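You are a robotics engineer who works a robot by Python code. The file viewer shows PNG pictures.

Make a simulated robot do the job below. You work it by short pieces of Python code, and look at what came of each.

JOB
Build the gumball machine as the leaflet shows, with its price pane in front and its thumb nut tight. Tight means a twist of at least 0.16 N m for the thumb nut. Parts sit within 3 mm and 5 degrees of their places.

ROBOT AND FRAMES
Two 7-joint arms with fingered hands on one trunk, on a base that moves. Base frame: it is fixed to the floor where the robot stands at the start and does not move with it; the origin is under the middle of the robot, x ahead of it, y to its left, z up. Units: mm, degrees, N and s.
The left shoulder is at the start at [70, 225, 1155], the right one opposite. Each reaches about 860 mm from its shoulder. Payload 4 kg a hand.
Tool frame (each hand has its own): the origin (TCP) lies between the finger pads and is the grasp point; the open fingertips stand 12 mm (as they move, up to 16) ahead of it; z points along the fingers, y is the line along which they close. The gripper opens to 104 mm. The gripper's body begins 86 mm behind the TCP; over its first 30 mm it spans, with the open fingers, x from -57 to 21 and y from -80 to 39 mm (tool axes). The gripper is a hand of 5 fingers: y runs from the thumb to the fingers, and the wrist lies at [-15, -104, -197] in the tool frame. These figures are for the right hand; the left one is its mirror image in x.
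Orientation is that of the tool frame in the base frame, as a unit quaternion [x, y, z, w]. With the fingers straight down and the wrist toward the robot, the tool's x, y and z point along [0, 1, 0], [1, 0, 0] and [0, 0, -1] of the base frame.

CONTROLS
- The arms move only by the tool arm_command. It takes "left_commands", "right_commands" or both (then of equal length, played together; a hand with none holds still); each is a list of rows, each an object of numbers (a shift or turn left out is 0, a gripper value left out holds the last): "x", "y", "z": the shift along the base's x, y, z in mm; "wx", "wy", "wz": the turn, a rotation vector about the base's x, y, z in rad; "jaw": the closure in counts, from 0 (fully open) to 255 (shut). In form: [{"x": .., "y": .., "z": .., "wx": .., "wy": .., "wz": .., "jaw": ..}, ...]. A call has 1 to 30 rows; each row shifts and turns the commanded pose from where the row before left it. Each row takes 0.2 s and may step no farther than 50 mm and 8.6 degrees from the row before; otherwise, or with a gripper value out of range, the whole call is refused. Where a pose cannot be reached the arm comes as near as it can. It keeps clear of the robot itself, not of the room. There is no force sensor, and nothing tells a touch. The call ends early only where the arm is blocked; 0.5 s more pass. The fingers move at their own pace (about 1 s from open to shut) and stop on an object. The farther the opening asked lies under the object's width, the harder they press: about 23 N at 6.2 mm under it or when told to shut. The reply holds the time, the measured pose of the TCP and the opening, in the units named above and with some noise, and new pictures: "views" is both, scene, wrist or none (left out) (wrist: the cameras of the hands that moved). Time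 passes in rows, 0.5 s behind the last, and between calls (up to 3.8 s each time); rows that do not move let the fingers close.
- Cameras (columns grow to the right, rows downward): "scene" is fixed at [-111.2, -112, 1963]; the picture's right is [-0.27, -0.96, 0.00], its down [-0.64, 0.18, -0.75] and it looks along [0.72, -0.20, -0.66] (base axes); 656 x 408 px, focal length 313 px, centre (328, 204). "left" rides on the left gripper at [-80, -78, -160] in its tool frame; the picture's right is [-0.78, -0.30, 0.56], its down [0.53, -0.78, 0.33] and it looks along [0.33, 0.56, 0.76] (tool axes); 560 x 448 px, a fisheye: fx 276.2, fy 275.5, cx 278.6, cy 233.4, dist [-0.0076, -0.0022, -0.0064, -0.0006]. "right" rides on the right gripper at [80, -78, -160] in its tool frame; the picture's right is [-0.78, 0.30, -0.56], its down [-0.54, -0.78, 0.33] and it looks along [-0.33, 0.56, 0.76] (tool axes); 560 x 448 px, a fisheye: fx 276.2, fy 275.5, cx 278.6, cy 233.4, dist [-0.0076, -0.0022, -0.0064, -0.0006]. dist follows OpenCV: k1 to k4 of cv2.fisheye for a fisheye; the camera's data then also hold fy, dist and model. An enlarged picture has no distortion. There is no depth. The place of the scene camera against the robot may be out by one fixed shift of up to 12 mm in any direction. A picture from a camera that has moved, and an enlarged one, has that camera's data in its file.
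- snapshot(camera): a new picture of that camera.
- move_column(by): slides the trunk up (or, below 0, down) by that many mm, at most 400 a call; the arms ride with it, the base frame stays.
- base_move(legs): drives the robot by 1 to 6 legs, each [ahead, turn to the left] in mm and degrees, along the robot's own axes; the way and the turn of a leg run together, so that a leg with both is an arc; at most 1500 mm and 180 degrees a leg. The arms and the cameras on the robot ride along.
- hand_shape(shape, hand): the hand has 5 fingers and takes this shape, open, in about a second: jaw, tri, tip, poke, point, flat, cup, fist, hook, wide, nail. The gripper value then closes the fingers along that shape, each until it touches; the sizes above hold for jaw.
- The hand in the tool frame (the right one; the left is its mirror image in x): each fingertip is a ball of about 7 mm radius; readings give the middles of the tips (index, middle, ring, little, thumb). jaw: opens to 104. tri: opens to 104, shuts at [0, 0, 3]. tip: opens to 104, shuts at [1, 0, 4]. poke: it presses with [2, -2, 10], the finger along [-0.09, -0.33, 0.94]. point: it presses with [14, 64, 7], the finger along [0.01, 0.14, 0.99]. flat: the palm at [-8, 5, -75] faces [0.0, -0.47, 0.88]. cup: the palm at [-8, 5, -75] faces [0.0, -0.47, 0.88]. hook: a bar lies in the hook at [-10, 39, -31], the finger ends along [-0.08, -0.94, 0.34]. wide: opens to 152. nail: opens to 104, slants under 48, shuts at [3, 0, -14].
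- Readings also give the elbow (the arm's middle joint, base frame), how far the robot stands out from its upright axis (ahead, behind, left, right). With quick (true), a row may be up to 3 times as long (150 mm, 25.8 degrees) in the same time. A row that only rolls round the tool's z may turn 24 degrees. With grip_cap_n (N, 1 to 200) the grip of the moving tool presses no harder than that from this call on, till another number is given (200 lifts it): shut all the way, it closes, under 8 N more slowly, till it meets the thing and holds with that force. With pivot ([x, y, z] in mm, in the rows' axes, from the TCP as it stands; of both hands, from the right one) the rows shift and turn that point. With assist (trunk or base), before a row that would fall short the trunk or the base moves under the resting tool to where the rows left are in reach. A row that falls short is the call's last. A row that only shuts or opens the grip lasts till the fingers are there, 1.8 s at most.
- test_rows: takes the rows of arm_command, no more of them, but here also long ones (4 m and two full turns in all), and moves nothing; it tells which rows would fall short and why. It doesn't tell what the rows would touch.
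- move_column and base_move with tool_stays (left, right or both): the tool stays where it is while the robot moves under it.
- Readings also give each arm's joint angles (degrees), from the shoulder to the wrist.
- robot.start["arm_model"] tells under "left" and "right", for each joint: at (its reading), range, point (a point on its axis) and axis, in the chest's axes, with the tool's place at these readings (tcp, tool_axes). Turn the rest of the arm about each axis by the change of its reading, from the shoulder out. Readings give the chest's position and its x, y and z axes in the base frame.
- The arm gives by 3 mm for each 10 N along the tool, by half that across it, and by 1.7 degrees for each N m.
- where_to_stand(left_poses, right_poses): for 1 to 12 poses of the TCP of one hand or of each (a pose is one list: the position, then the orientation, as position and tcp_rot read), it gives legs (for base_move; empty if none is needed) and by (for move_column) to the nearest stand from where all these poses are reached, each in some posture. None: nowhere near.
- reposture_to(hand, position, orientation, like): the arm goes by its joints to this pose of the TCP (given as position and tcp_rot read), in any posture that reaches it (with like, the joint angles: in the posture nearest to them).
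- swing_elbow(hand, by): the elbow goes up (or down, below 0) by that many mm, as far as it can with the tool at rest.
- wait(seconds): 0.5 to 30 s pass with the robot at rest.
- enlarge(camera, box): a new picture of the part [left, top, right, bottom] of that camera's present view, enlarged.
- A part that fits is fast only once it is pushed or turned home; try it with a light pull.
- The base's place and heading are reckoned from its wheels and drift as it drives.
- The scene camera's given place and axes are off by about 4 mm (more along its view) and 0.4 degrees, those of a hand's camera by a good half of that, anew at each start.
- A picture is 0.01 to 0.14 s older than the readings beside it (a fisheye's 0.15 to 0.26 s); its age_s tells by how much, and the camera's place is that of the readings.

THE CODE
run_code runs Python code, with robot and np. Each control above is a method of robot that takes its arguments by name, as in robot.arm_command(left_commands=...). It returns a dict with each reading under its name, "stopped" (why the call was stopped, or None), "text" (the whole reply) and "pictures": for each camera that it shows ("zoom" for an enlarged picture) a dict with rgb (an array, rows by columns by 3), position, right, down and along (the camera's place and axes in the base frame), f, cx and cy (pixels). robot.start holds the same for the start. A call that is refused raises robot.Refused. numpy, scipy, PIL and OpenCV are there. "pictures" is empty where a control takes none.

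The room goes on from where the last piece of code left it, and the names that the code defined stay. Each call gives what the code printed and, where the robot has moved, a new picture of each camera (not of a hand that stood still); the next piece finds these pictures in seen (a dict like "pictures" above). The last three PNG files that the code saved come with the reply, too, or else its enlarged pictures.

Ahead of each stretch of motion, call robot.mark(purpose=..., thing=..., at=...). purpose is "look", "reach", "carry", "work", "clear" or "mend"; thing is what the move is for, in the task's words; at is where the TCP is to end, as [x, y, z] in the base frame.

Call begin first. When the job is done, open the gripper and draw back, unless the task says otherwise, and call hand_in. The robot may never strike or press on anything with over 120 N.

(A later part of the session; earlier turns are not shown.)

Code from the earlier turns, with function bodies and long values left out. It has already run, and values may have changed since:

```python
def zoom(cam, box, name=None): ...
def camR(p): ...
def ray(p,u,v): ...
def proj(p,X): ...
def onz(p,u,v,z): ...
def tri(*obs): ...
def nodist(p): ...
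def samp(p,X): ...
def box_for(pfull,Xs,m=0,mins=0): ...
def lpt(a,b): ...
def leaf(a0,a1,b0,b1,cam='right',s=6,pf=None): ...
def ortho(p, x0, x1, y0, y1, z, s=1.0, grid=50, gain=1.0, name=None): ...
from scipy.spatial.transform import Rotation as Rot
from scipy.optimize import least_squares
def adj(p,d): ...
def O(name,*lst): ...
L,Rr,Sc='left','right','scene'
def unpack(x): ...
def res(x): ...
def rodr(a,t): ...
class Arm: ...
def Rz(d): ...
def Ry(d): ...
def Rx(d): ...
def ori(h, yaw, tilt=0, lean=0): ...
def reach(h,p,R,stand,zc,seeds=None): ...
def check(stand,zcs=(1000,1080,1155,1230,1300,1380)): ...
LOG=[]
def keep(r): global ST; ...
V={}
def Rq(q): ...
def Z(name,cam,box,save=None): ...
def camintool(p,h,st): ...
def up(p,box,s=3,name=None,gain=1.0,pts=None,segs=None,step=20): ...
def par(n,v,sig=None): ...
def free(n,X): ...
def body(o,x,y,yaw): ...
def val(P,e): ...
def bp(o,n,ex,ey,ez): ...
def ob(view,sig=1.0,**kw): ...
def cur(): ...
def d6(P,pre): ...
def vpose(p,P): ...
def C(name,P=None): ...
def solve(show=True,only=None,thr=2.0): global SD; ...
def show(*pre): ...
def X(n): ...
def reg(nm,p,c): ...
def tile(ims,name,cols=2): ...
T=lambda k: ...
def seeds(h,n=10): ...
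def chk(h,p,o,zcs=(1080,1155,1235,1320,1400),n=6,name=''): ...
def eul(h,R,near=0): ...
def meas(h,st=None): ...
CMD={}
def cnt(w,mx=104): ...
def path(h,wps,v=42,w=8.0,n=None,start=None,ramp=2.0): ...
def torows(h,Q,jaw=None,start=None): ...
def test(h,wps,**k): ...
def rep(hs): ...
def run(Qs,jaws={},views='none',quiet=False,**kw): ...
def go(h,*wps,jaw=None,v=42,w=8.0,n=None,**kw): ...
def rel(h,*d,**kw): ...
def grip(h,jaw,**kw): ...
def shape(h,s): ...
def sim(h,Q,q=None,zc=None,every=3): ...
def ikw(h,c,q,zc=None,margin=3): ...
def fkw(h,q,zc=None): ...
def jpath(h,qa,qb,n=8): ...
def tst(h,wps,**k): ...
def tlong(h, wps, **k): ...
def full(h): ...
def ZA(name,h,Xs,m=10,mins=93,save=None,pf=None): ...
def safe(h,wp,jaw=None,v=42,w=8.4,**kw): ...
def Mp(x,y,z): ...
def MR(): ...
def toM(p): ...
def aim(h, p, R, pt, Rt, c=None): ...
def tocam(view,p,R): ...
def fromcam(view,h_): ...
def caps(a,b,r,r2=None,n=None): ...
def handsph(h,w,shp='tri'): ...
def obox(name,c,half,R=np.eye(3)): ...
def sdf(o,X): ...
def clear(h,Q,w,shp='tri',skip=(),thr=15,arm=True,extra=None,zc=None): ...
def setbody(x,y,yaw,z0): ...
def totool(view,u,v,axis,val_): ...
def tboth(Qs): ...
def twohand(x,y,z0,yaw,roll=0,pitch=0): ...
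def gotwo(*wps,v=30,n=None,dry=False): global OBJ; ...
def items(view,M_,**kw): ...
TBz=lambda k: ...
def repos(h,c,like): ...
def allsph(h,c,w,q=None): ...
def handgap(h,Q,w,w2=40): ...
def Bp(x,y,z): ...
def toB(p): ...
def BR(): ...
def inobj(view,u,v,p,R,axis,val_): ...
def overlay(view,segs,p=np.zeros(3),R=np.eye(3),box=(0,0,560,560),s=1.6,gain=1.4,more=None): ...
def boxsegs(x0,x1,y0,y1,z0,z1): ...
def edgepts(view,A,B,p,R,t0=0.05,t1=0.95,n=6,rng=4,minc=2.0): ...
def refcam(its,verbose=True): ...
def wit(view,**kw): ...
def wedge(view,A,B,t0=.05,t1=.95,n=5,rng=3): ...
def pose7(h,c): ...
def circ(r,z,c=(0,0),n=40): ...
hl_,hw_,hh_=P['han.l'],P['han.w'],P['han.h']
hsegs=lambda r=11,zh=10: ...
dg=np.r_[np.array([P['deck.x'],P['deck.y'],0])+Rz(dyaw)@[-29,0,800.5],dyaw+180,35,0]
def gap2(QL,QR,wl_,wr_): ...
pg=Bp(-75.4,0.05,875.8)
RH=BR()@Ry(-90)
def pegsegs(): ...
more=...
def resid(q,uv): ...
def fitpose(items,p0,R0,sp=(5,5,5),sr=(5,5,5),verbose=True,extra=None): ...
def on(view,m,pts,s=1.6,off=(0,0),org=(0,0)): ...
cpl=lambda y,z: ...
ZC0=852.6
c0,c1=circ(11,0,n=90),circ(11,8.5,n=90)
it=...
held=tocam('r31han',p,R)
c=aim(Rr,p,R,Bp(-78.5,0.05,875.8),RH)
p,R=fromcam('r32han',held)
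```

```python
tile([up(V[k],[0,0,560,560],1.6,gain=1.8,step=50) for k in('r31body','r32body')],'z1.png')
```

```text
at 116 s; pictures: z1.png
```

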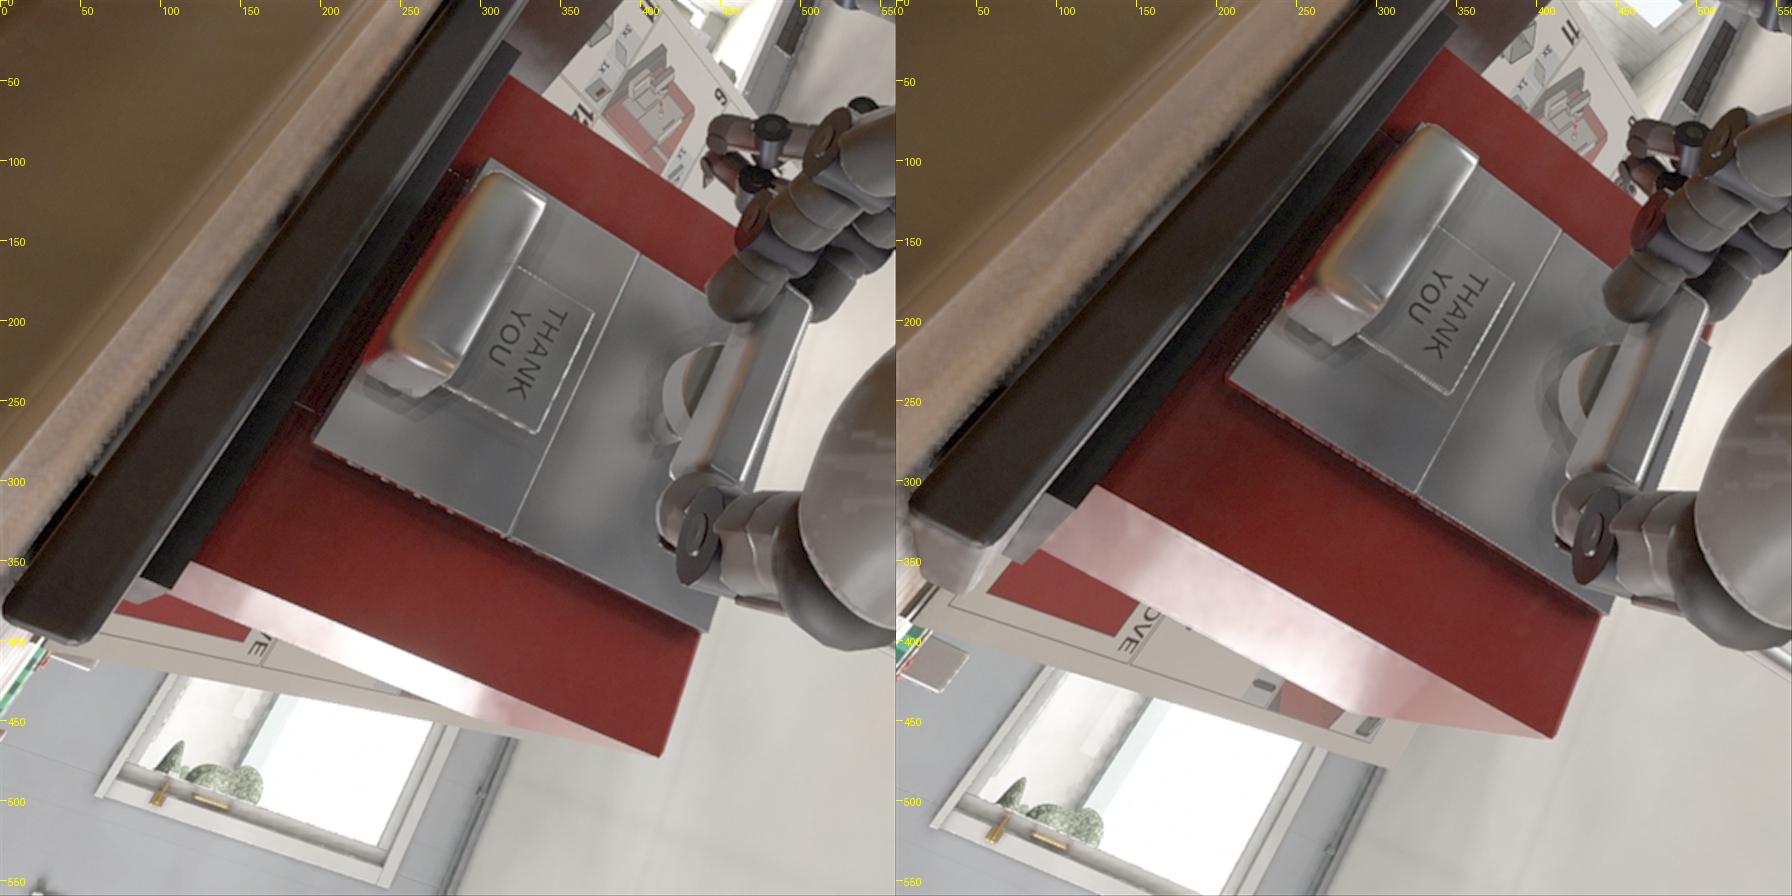

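```python
par('C.x',-66.2,1);par('C.y',0,0.6);par('C.z',852.4);par('C.h',51.8,0.3);par('C.pz',23.15,0.3);par('C.pl',9.2,0.6);par('C.w',36.9,0.15);par('D.z',808.6)
for s,sg in(('L',1),('R',-1)):
    yf=lambda P,sg=sg:P['C.y']+sg*P['C.w']
    bp('B','Cb'+s,'C.x',yf,'C.z');bp('B','Ct'+s,'C.x',yf,lambda P:P['C.z']+P['C.h']);bp('B','Db'+s,'C.x',yf,'D.z')
bp('B','Cpeg',lambda P:P['C.x']-P['C.pl'],'C.y',lambda P:P['C.z']+P['C.pz']);bp('B','Cpegb','C.x','C.y',lambda P:P['C.z']+P['C.pz'])
def obs16(view,off=0,sig=1.0,s=1.6,**kw): ob(view,sig,**{k:((u-off)/s,v/s) for k,(u,v) in kw.items()})
obs16('r31body',BOR=(659,757),CtR=(708,632),CbR=(510,534),CbL=(640,253),DbR=(312,441),DbL=(491,158),rNR=(170,589),rNRb=(141,576),rNL=(520,51))
obs16('r32body',896,BOR=(1552,739),CtR=(1607,616),CbR=(1419,491),CbL=(1562,230),CtL=(1711,348),DbR=(1227,376),rNR=(1074,509),rNRb=(1047,494),rNL=(1457,27))
obs16('r31han',896,1.5,CbL=(1181,116),Cpegb=(1234,549));obs16('r32han',896,1.5,CbL=(1244,62),CtL=(1613,346))
for w in('l31han','l32han'): obs16(w,0,1.5,Cpeg=(456,603),BOR=(164,452),CtR=(201,501),CtL=(301,745),CbR=(512,598),CbL=(652,836),Cpegb=(436,667))
obs16('l30coin',0,1.2,CtR=(121,447),CbR=(285,330),CbL=(460,585),CtL=(236,705),DbL=(690,462),Cpeg=(252,488),BOL=(290,832),BOR=(96,386))
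obs16('r30coin',896,1.5,Cpeg=(1270,368),CbL=(1217,368),CbR=(1123,566),CtR=(1395,480),BOR=(1377,590))
solve(thr=2.6);P=cur();show('B.','C.','D.','st42','st43'); pg=X('Cpeg');print(toB(pg))
p,R=fitpose(it,Bp(-86,3,874),RH,sr=(4,4,4),verbose=False); print('31:',toB(p),np.degrees(Rot.from_matrix(BR().T@R@RH.T@BR()).as_rotvec()))
it2=[('r32han',m,uv) for w,m,uv in it if w=='r31han']+on('l32han',c0,[(393,538),(400,556),(423,577),(458,595),(498,608),(528,611),(541,603)])+on('l32han',c1,[(417,465),(413,476),(432,497),(465,517)])
p,R=fitpose(it2,Bp(-79,0,875),RH,sr=(4,4,4)); print('32:',toB(p),np.degrees(Rot.from_matrix(BR().T@R@RH.T@BR()).as_rotvec()))
```

```text
rms 0.77 n 391
  big ('doFN', 'l1door') [ 1.7 -3.1]
  big ('xNL', 'r9box') [ 2.7 -0.7]
  big ('BIR', 'l27coin') [ 3.8 -0.6]
B.x=685.52±0.27 B.y=-482.06±0.27 B.yaw=6.10±0.10 B.z=796.03±0.43
C.x=-66.17±0.24 C.y=0.39±0.16 C.z=852.34±0.36 C.h=51.83±0.15 C.pz=23.50±0.15 C.pl=9.23±0.20 C.w=36.76±0.08
D.z=808.67±0.36
st42left.0=0.52±0.48 st42left.1=-0.05±0.48 st42left.2=-0.14±0.55 st42left.3=-0.02±0.09 st42left.4=0.04±0.11 st42left.5=-0.04±0.12 st42right.0=-0.21±0.45 st42right.1=0.16±0.43 st42right.2=1.18±0.39 st42right.3=0.08±0.10 st42right.4=-0.02±0.11 st42right.5=-0.02±0.10
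st43left.0=0.50±0.48 st43left.1=-0.08±0.48 st43left.2=-0.14±0.55 st43left.3=-0.03±0.09 st43left.4=0.05±0.11 st43left.5=-0.04±0.12 st43right.0=-0.86±0.45 st43right.1=0.26±0.42 st43right.2=-0.95±0.38 st43right.3=0.05±0.10 st43right.4=0.18±0.11 st43right.5=-0.02±0.10
[-75.4    0.39 875.84]
31: [-86.45   3.12 874.23] [ 4.32  1.36 -1.68]
pose [ 606.62 -491.9   875.29] rpy [-18.16 -89.13  24.02] sd [0.08 0.16 0.12 0.28 0.44 0.43] 
 res [-2.1  1.2  2.3  0.3  2.3  1.8 -2.7 -1.6 -0.9 -1.7 -1.  -1.3  0.2  3.3  1.4 -0.1 -0.4 -1.1  0.3  0.2  0.5 -0.6 -0.   1.2  2.   1.   0.1  0.2  1.1  0.8 -0.2
 -1.1 -2.3]
32: [-79.5   -1.41 875.29] [-0.27  0.82 -0.29]
at 116 s; pictures: none, as the robot has not moved
```

```python
held=tocam('r32han',p,R)
robot.mark(purpose='work',thing='handle',at=Bp(-88,0,874).round().tolist())
c=aim(Rr,p,R,Bp(-77.5,0.39,875.84),RH); print(c-CMD[Rr])
fw=np.r_[BR()@[1,0,0],0,0,0]
go(Rr,c,c+5*fw,v=2,w=1)
def hanview(n):
    Z(f'l{n}han',L,[218,35,311,128]);Z(f'r{n}han',Rr,[212,232,312,332])
    tile([up(V[k],[0,0,560,560],1.3,gain=1.7,step=50) for k in(f'l{n}han',f'r{n}han')],'z1.png'); print(ST['right_fingertips'])
hanview(33)
```

```text
[ 1.83  1.9   0.23  0.23 -0.83  0.24]
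right at [ 592.  -495.1  873.4   98.2  -91.6   -4.2] err [-0.3 -0.8 -1.2  0.2  0.1  0. ] w 36.3 q [-42.  15.  -1. 119. -62.  36. -25.] elb [ 118. -681.  980.] zc 1234.5
[[8.4, 18.6, 2.9], [-10.4, 29.8, 4.0], [-25.1, -4.1, -66.3], [-36.9, -5.0, -71.5], [-0.9, -26.7, 3.1]]
at 117 s; pictures: scene, right, z1.png
```

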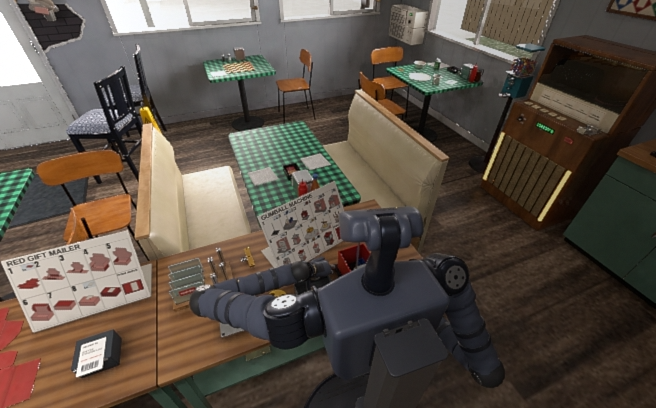

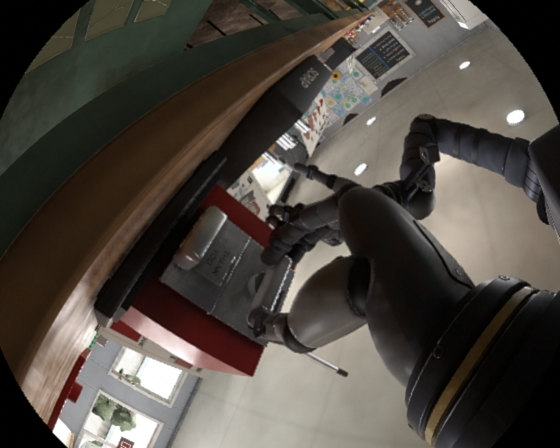

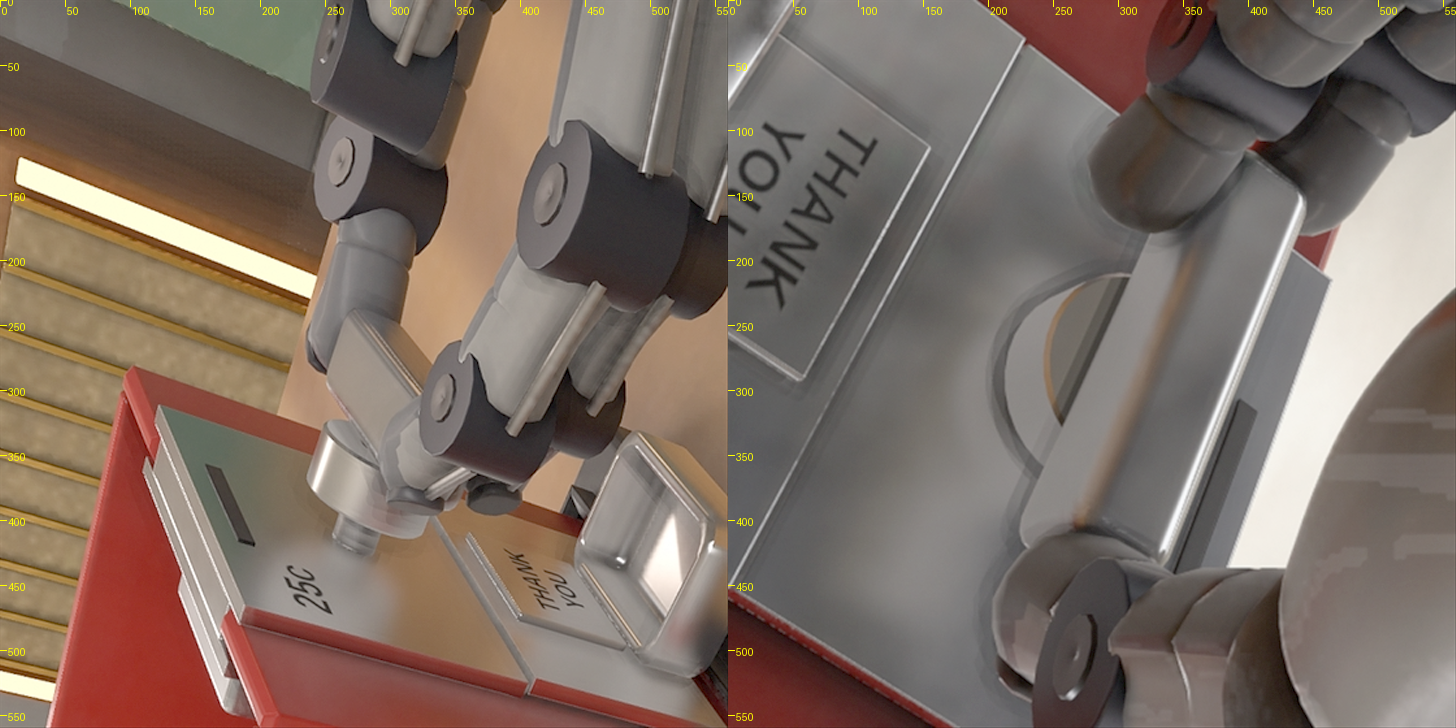

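```python
go(Rr,CMD[Rr]+8.5*fw,v=2.5)
hanview(34)
```

```text
right at [ 598.  -494.5  873.8   98.2  -91.6   -4.2] err [-2.8 -1.1 -0.8  0.2  0.1  0. ] w 36.3 q [-40.  16.  -2. 119. -63.  35. -24.] elb [ 126. -683.  976.] zc 1233.3
[[7.7, 18.4, 3.9], [-10.4, 29.8, 4.0], [-25.1, -4.1, -66.3], [-36.9, -5.0, -71.5], [-0.9, -26.7, 3.1]]
at 119 s; pictures: scene, right, z1.png
```

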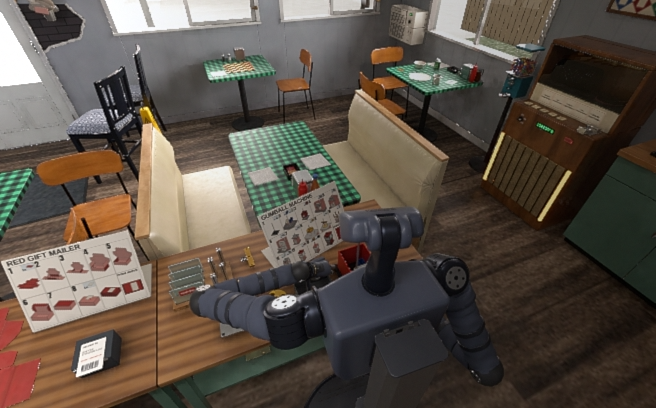

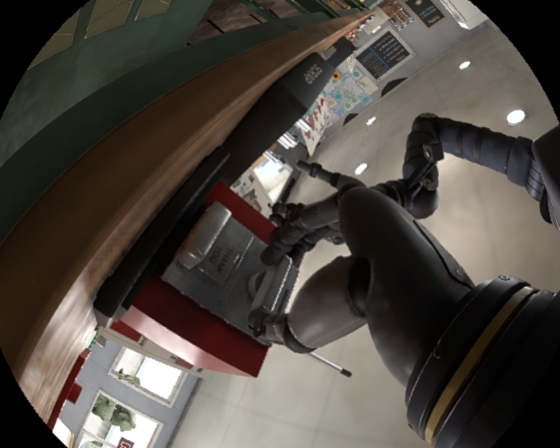

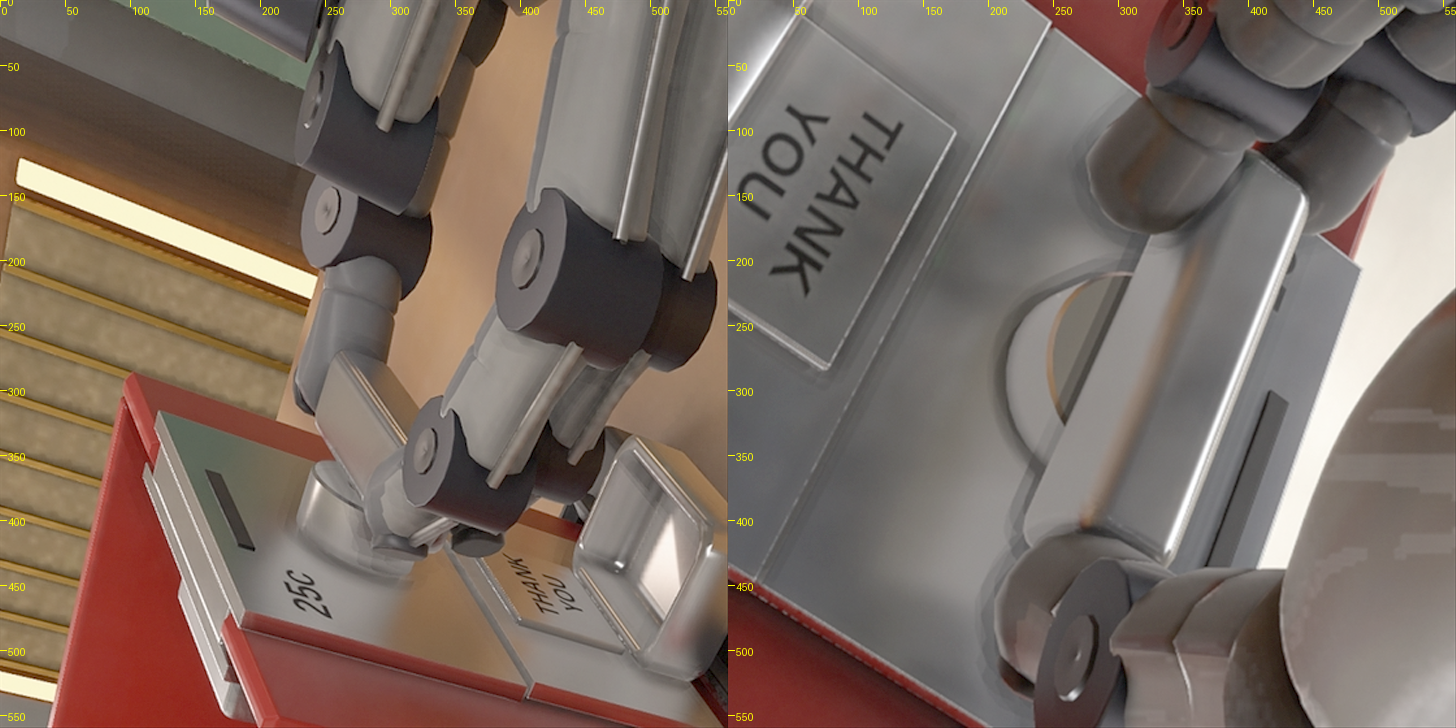

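```python
tile([up(V['l34han'],[210,270,390,470],4,gain=1.5,step=20),up(V['l33han'],[210,270,390,470],4,gain=1.5,step=20),up(V['l34han'],[400,300,560,520],4,gain=2,step=20),up(V['l33han'],[400,300,560,520],4,gain=2,step=20)],'z1.png')
```

```text
at 119 s; pictures: z1.png
```

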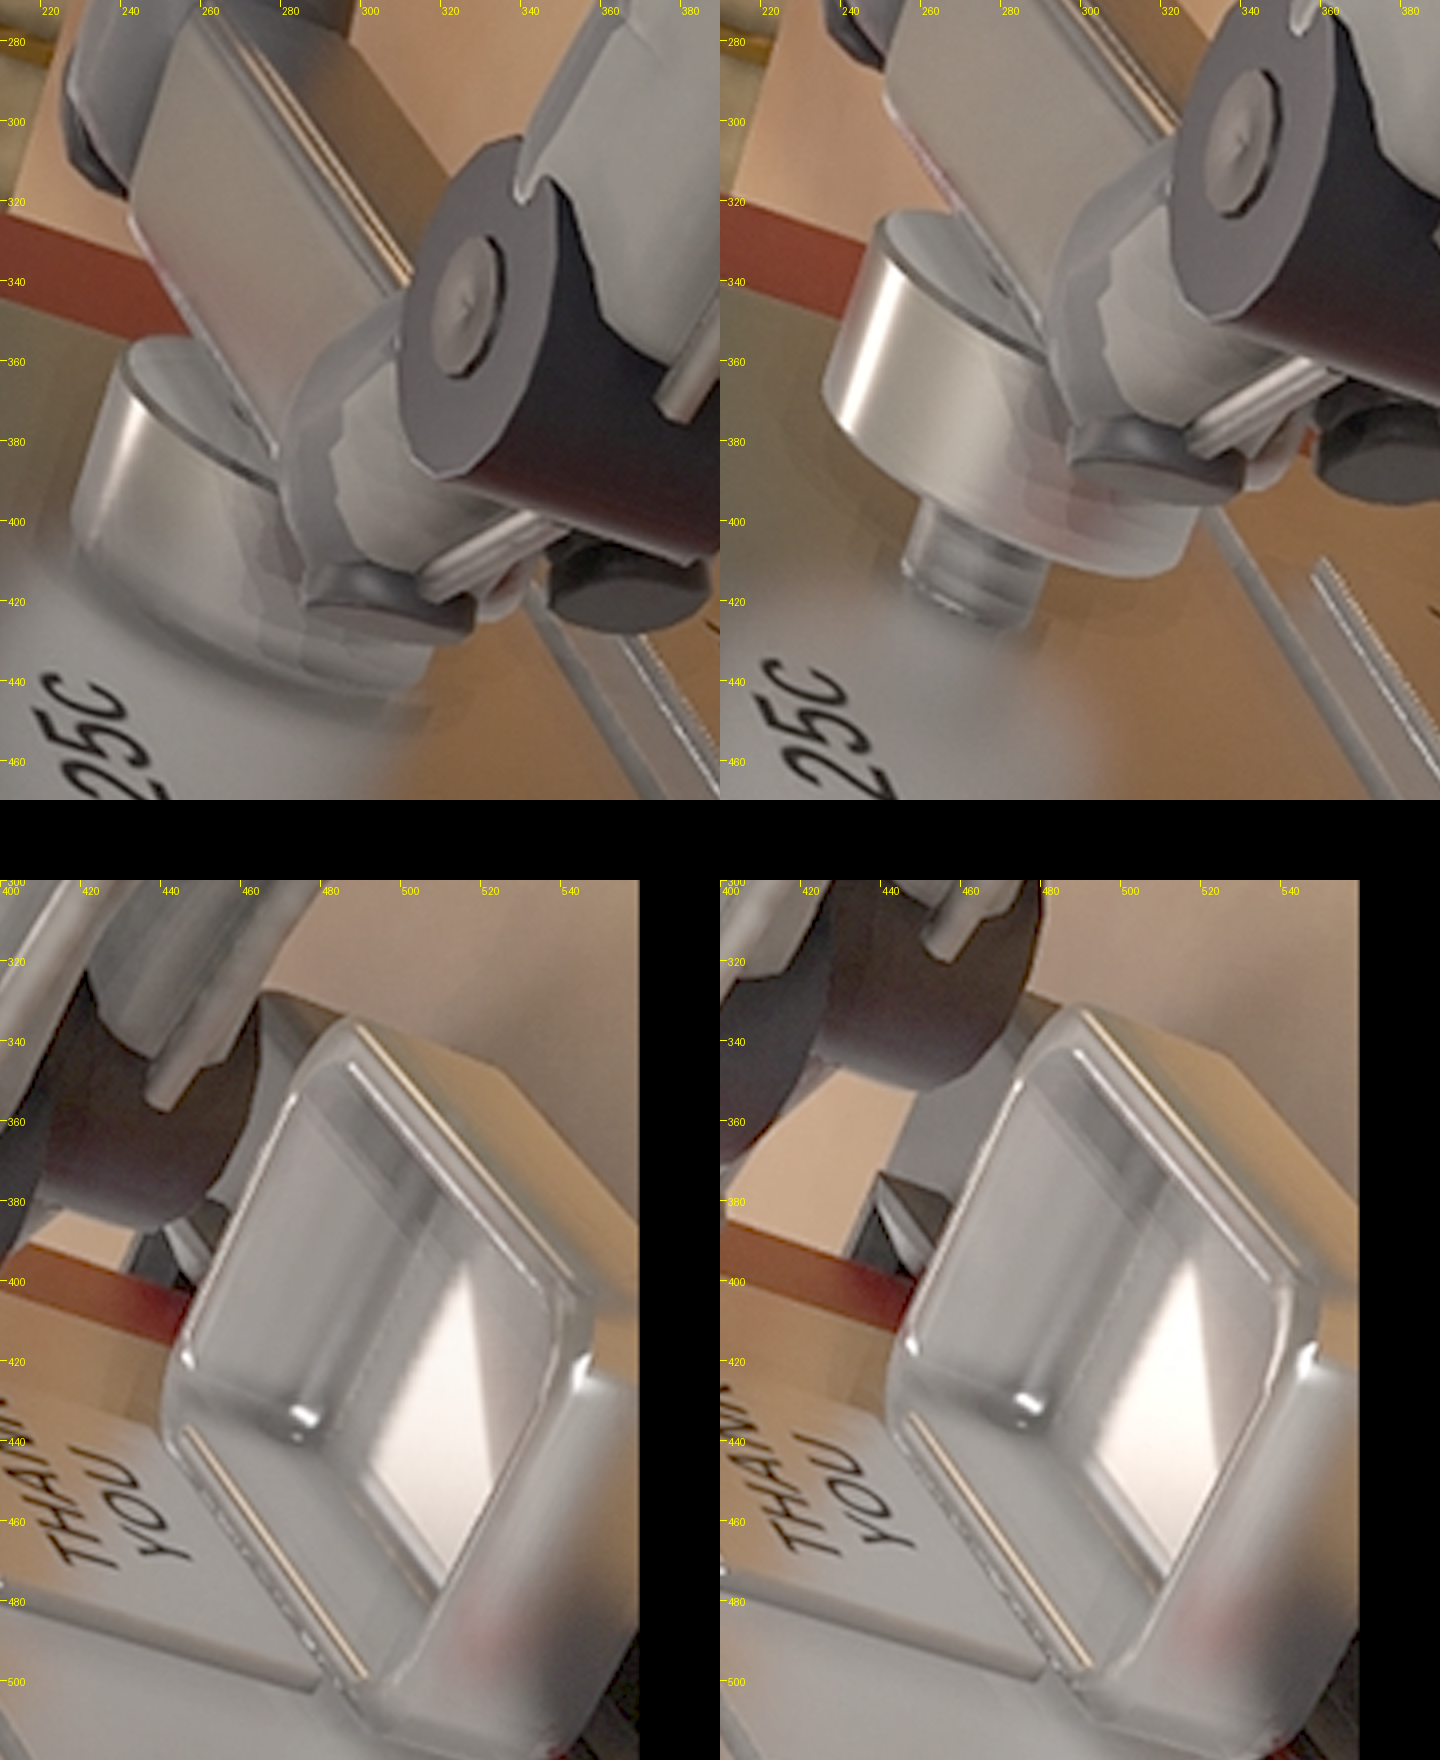

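```python
go(Rr,CMD[Rr]-5.2*fw,v=2.5)
hanview(35)
tile([up(V[k],[100,250,400,520],2.5,gain=1.5,step=20) for k in('l34han','l35han')],'z2.png')
```

```text
right at [ 596.2 -493.6  873.8   98.2  -91.4   -4.3] err [ 0.6  0.3 -0.8  0.2  0.3 -0.1] w 37.3 q [-41.  16.  -2. 119. -63.  35. -25.] elb [ 125. -680.  979.] zc 1233.6
[[9.5, 21.3, 3.9], [-10.4, 29.8, 4.0], [-25.1, -4.1, -66.3], [-36.9, -5.0, -71.5], [-0.9, -26.7, 3.1]]
at 121 s; pictures: scene, z1.png, z2.png
```

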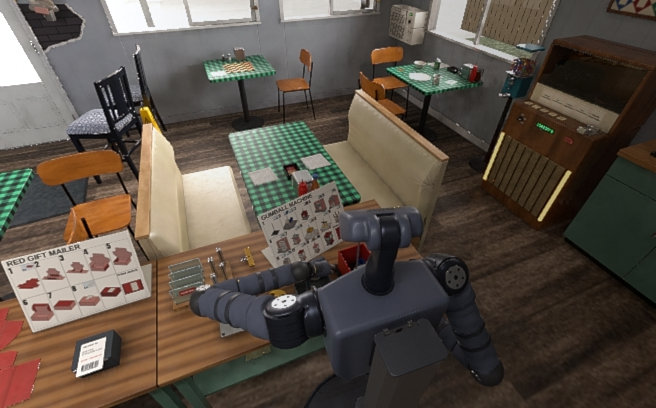

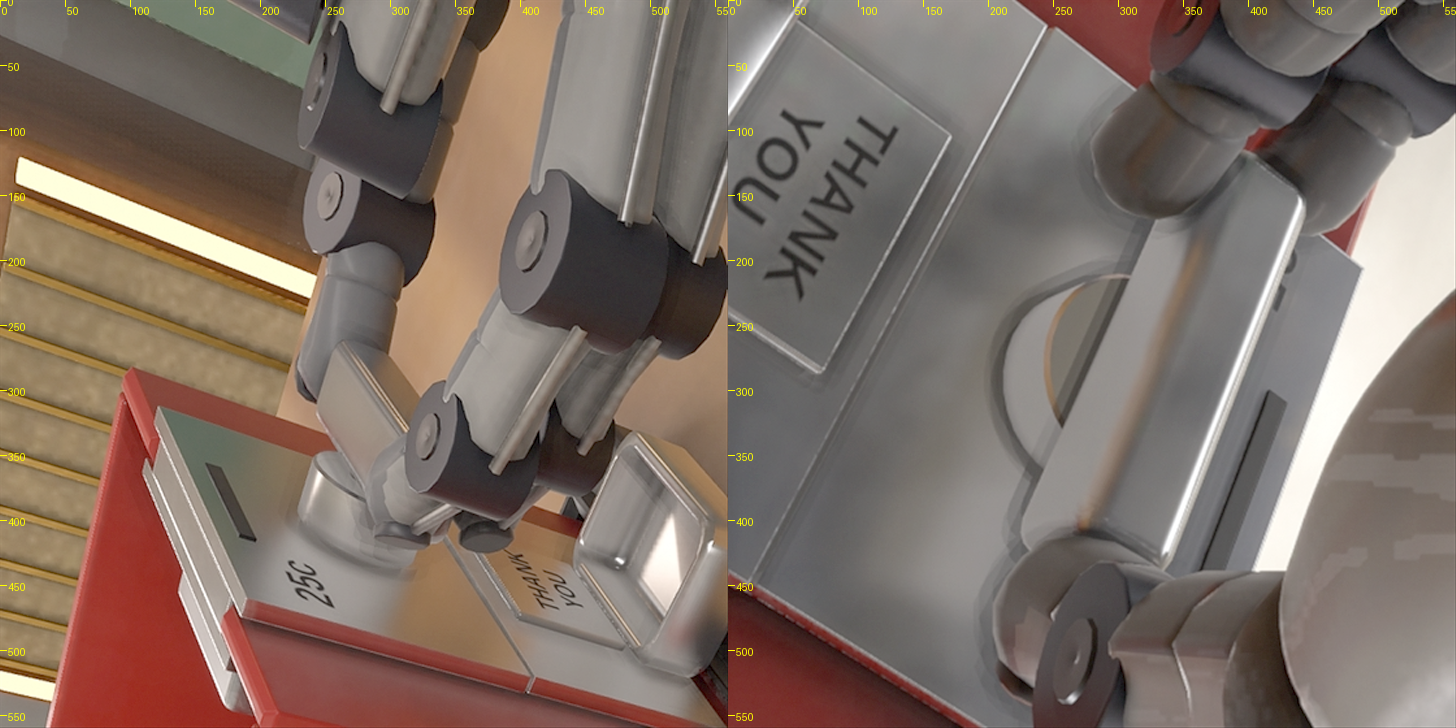

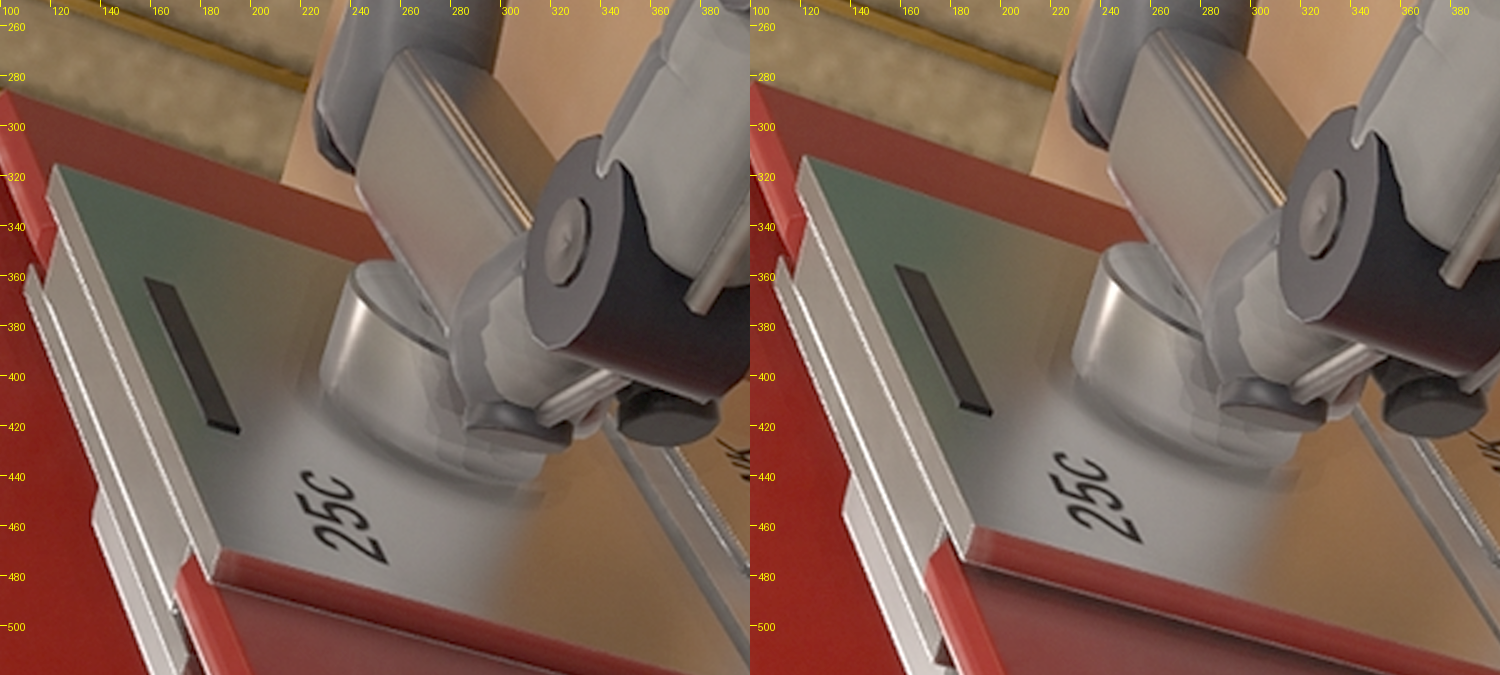

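```python
go(Rr,CMD[Rr]-1.6*fw,v=2.5)
hanview(36)
tile([up(V[k],[80,250,400,560],2.3,gain=1.5,step=20) for k in('l35han','l36han')],'z2.png')
```

```text
right at [ 595.4 -493.3  874.1   98.1  -91.4   -4.2] err [ 1.4  0.8 -0.5  0.1  0.3 -0. ] w 36.0 q [-41.  15.  -2. 119. -63.  35. -25.] elb [ 120. -678.  981.] zc 1233.6
[[8.9, 18.3, 3.9], [-10.4, 29.8, 4.0], [-25.1, -4.1, -66.3], [-36.9, -5.0, -71.5], [-0.9, -26.7, 3.1]]
at 121 s; pictures: scene, z1.png, z2.png
```

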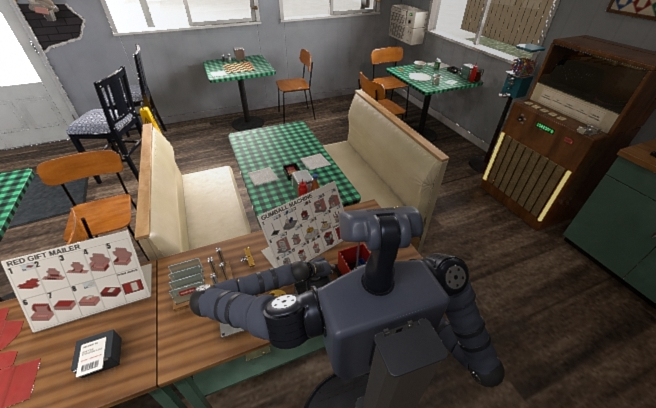

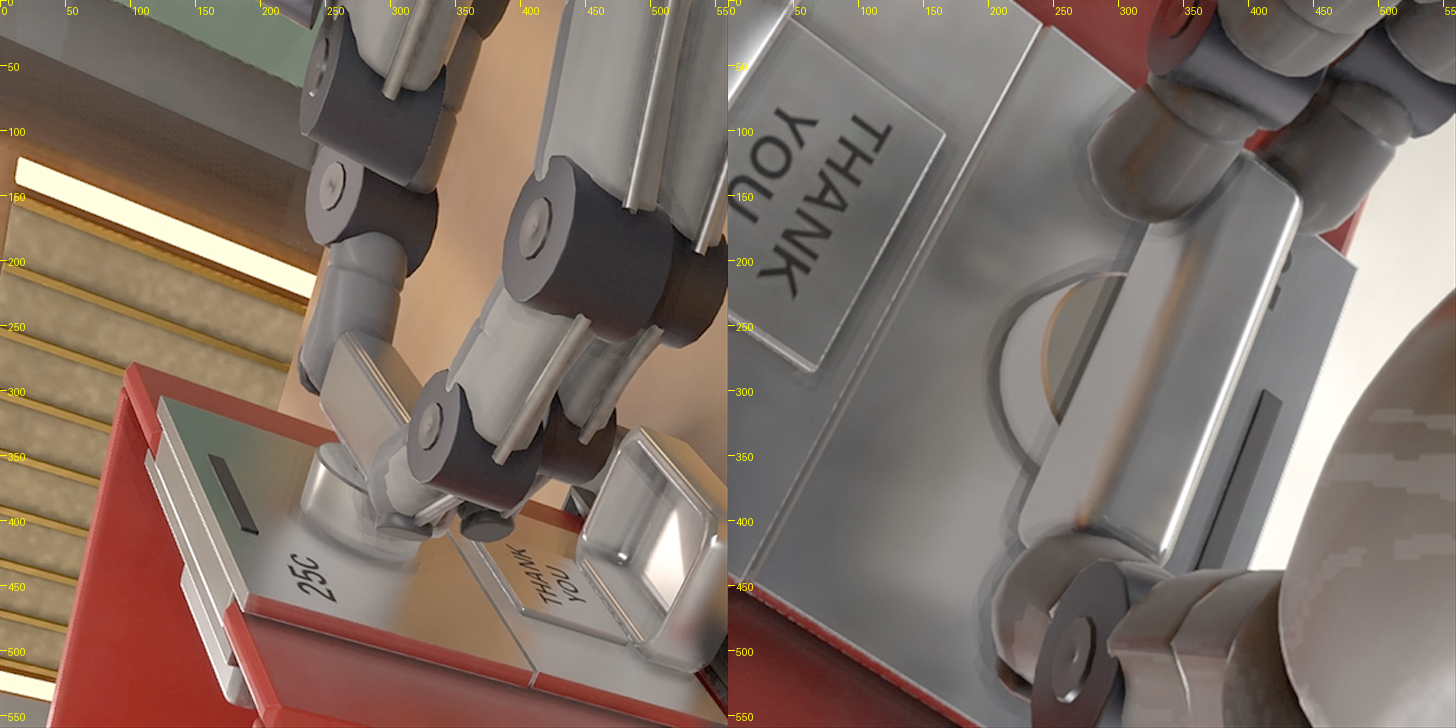

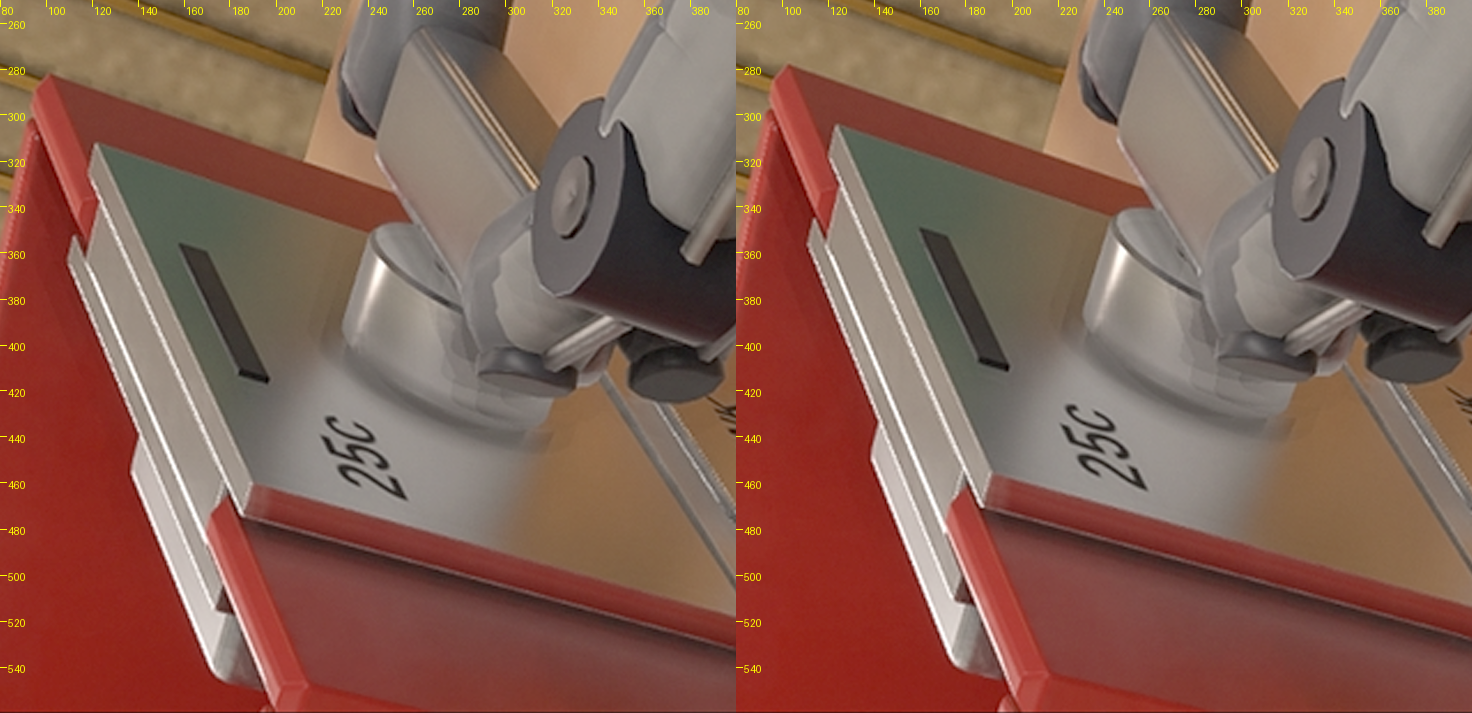

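```python
robot.mark(purpose='clear',thing='handle',at=[720,-700,990])
go(Rr,CMD[Rr]+2.6*fw,v=3,quiet=True)
grip(Rr,cnt(66,102))
Z('l37han',L,[218,35,311,128]);Z('r37han',Rr,[160,200,330,370])
tile([up(V[k],[0,0,560,560],1.3,gain=1.7,step=50) for k in('l37han','r37han')],'z1.png')
obox('handle',Bp(-78,0,876),(12,23,11),BR())
ro=np.array([720,-700,985,91,-30,0.])
wr=[CMD[Rr]-28*fw,(585,-610,910,95,-68,0),ro]
g_=dg+[0,0,0,-360,0,0]
wl=[(650,-200,950,-115,-8,0),(600,5,915,-168,30,0),g_+[0,-12,55,0,0,0]]
QL=path(L,wl,w=8);QR=path(Rr,wr,n=len(QL)); print(len(QL)); clear(L,QL,100,thr=25);clear(Rr,QR,66,thr=20);clear(L,[g_],100,thr=20);tboth({L:QL,Rr:QR})
```

```text
right at [ 595.9 -493.9  873.5   98.1  -91.5   -4.2] err [-0.7 -0.1 -1.1  0.1  0.2 -0. ] w 66.4 q [-41.  16.  -2. 119. -63.  35. -25.] elb [ 124. -682.  982.] zc 1233.6
tips [[9.1, 41.1, 3.3], [-8.7, 41.7, 4.3], [-25.5, -6.0, -56.7], [-36.4, -9.0, -62.3], [-0.8, -42.0, 3.2]] 
17
clear: all > 25
clear: fing/handle 8@0, thumb/handle 12@0, thumb/plates 15@0, fing/plates 16@0, thumb/bodyFR 18@0, fing/bodyFL 20@0
clear: thumb/deck -12@0, curl/deck 0@0, fing/deck 3@0, fing/table 4@0, thumb/pinR 6@0, curl/pinR 8@0, thumb/table 10@0, palm/pinR 19@0
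every row is in reach
at 123 s; pictures: scene, right, z1.png
```

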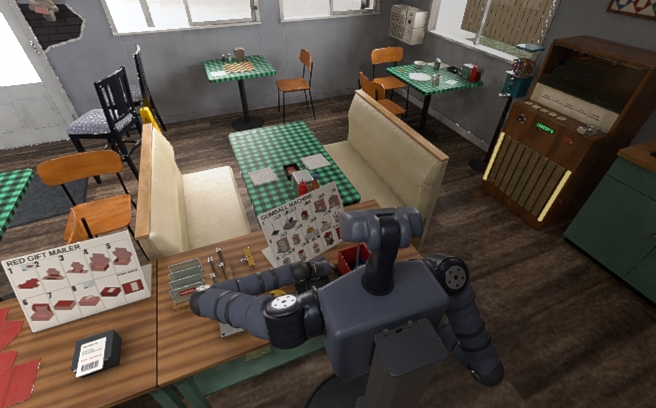

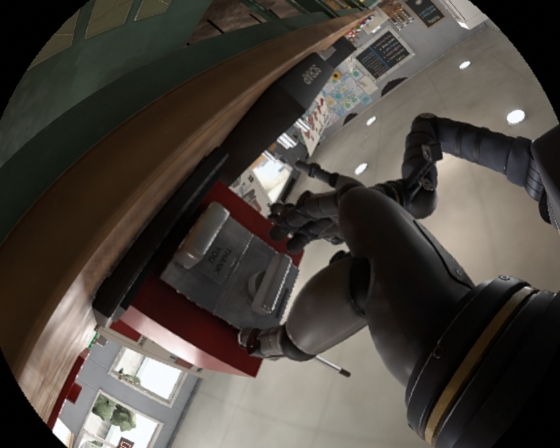

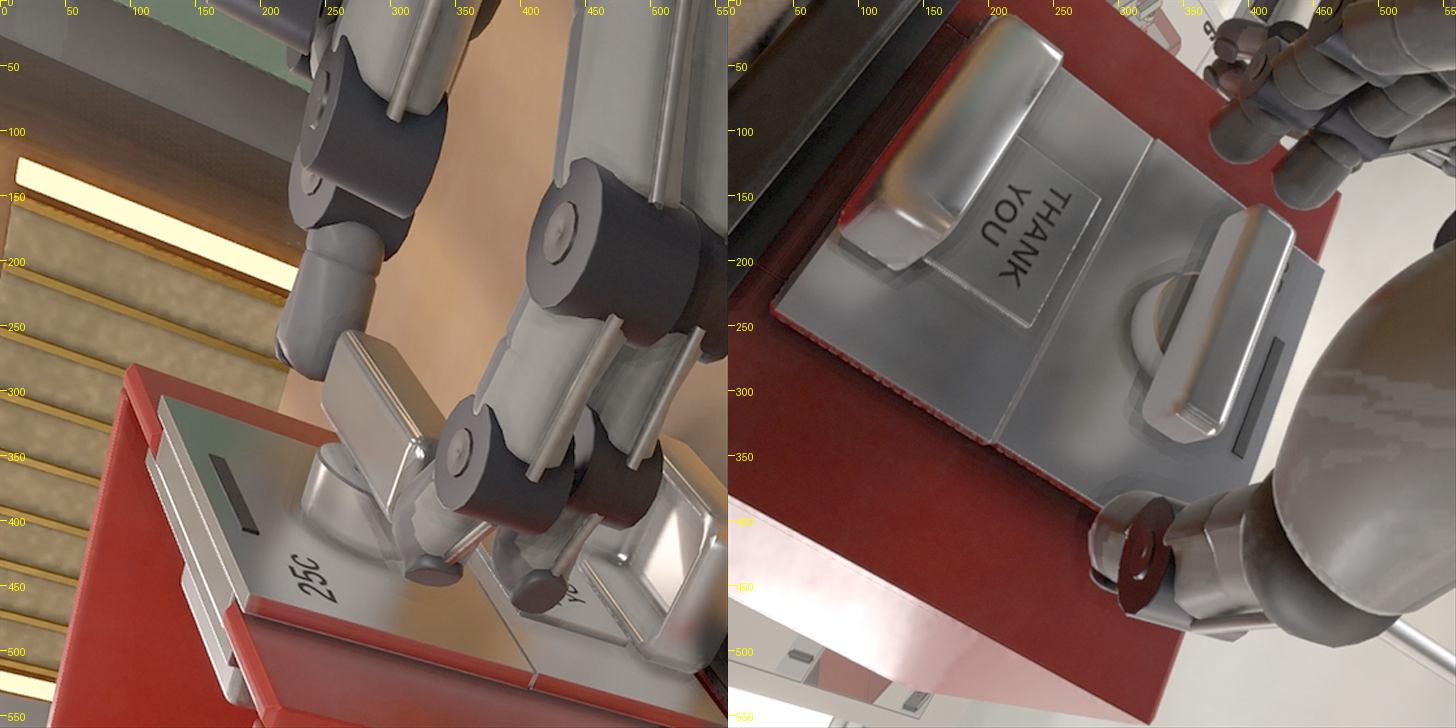

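```python
def handover(view,h,w,box=(0,0,560,560),s=1.6,parts=('curl','thumb')):
    st=LOG[V[view]['st']]; R=Rq(st[h+'_tcp_rot']); t=np.array(st[h+'_position']); c=C(view); segs=[]
    for k in parts:
        for sp in handsph(h,w)[k][::2]:
            Xc=R@sp[:3]+t; d=Xc-c['position']; d/=np.linalg.norm(d); a=np.cross(d,[0,0,1]); a/=np.linalg.norm(a); b=np.cross(d,a); an=np.linspace(0,2*np.pi,24)
            segs.append((proj(c,Xc+sp[3]*(np.outer(np.cos(an),a)+np.outer(np.sin(an),b))).tolist(),(0,255,0,130) if k=='curl' else (255,255,0,110)))
    return up(V[view],box,s,segs=segs,gain=1.8,step=50)
Z('l37hand',L,[225,0,375,100]);Z('r37hand',Rr,[240,110,440,290])
tile([handover('l37hand',Rr,66),handover('r37hand',L,91),handover('r22door',L,8),handover('r21door',L,8)],'z1.png')
```

```text
at 123 s; pictures: z1.png
```

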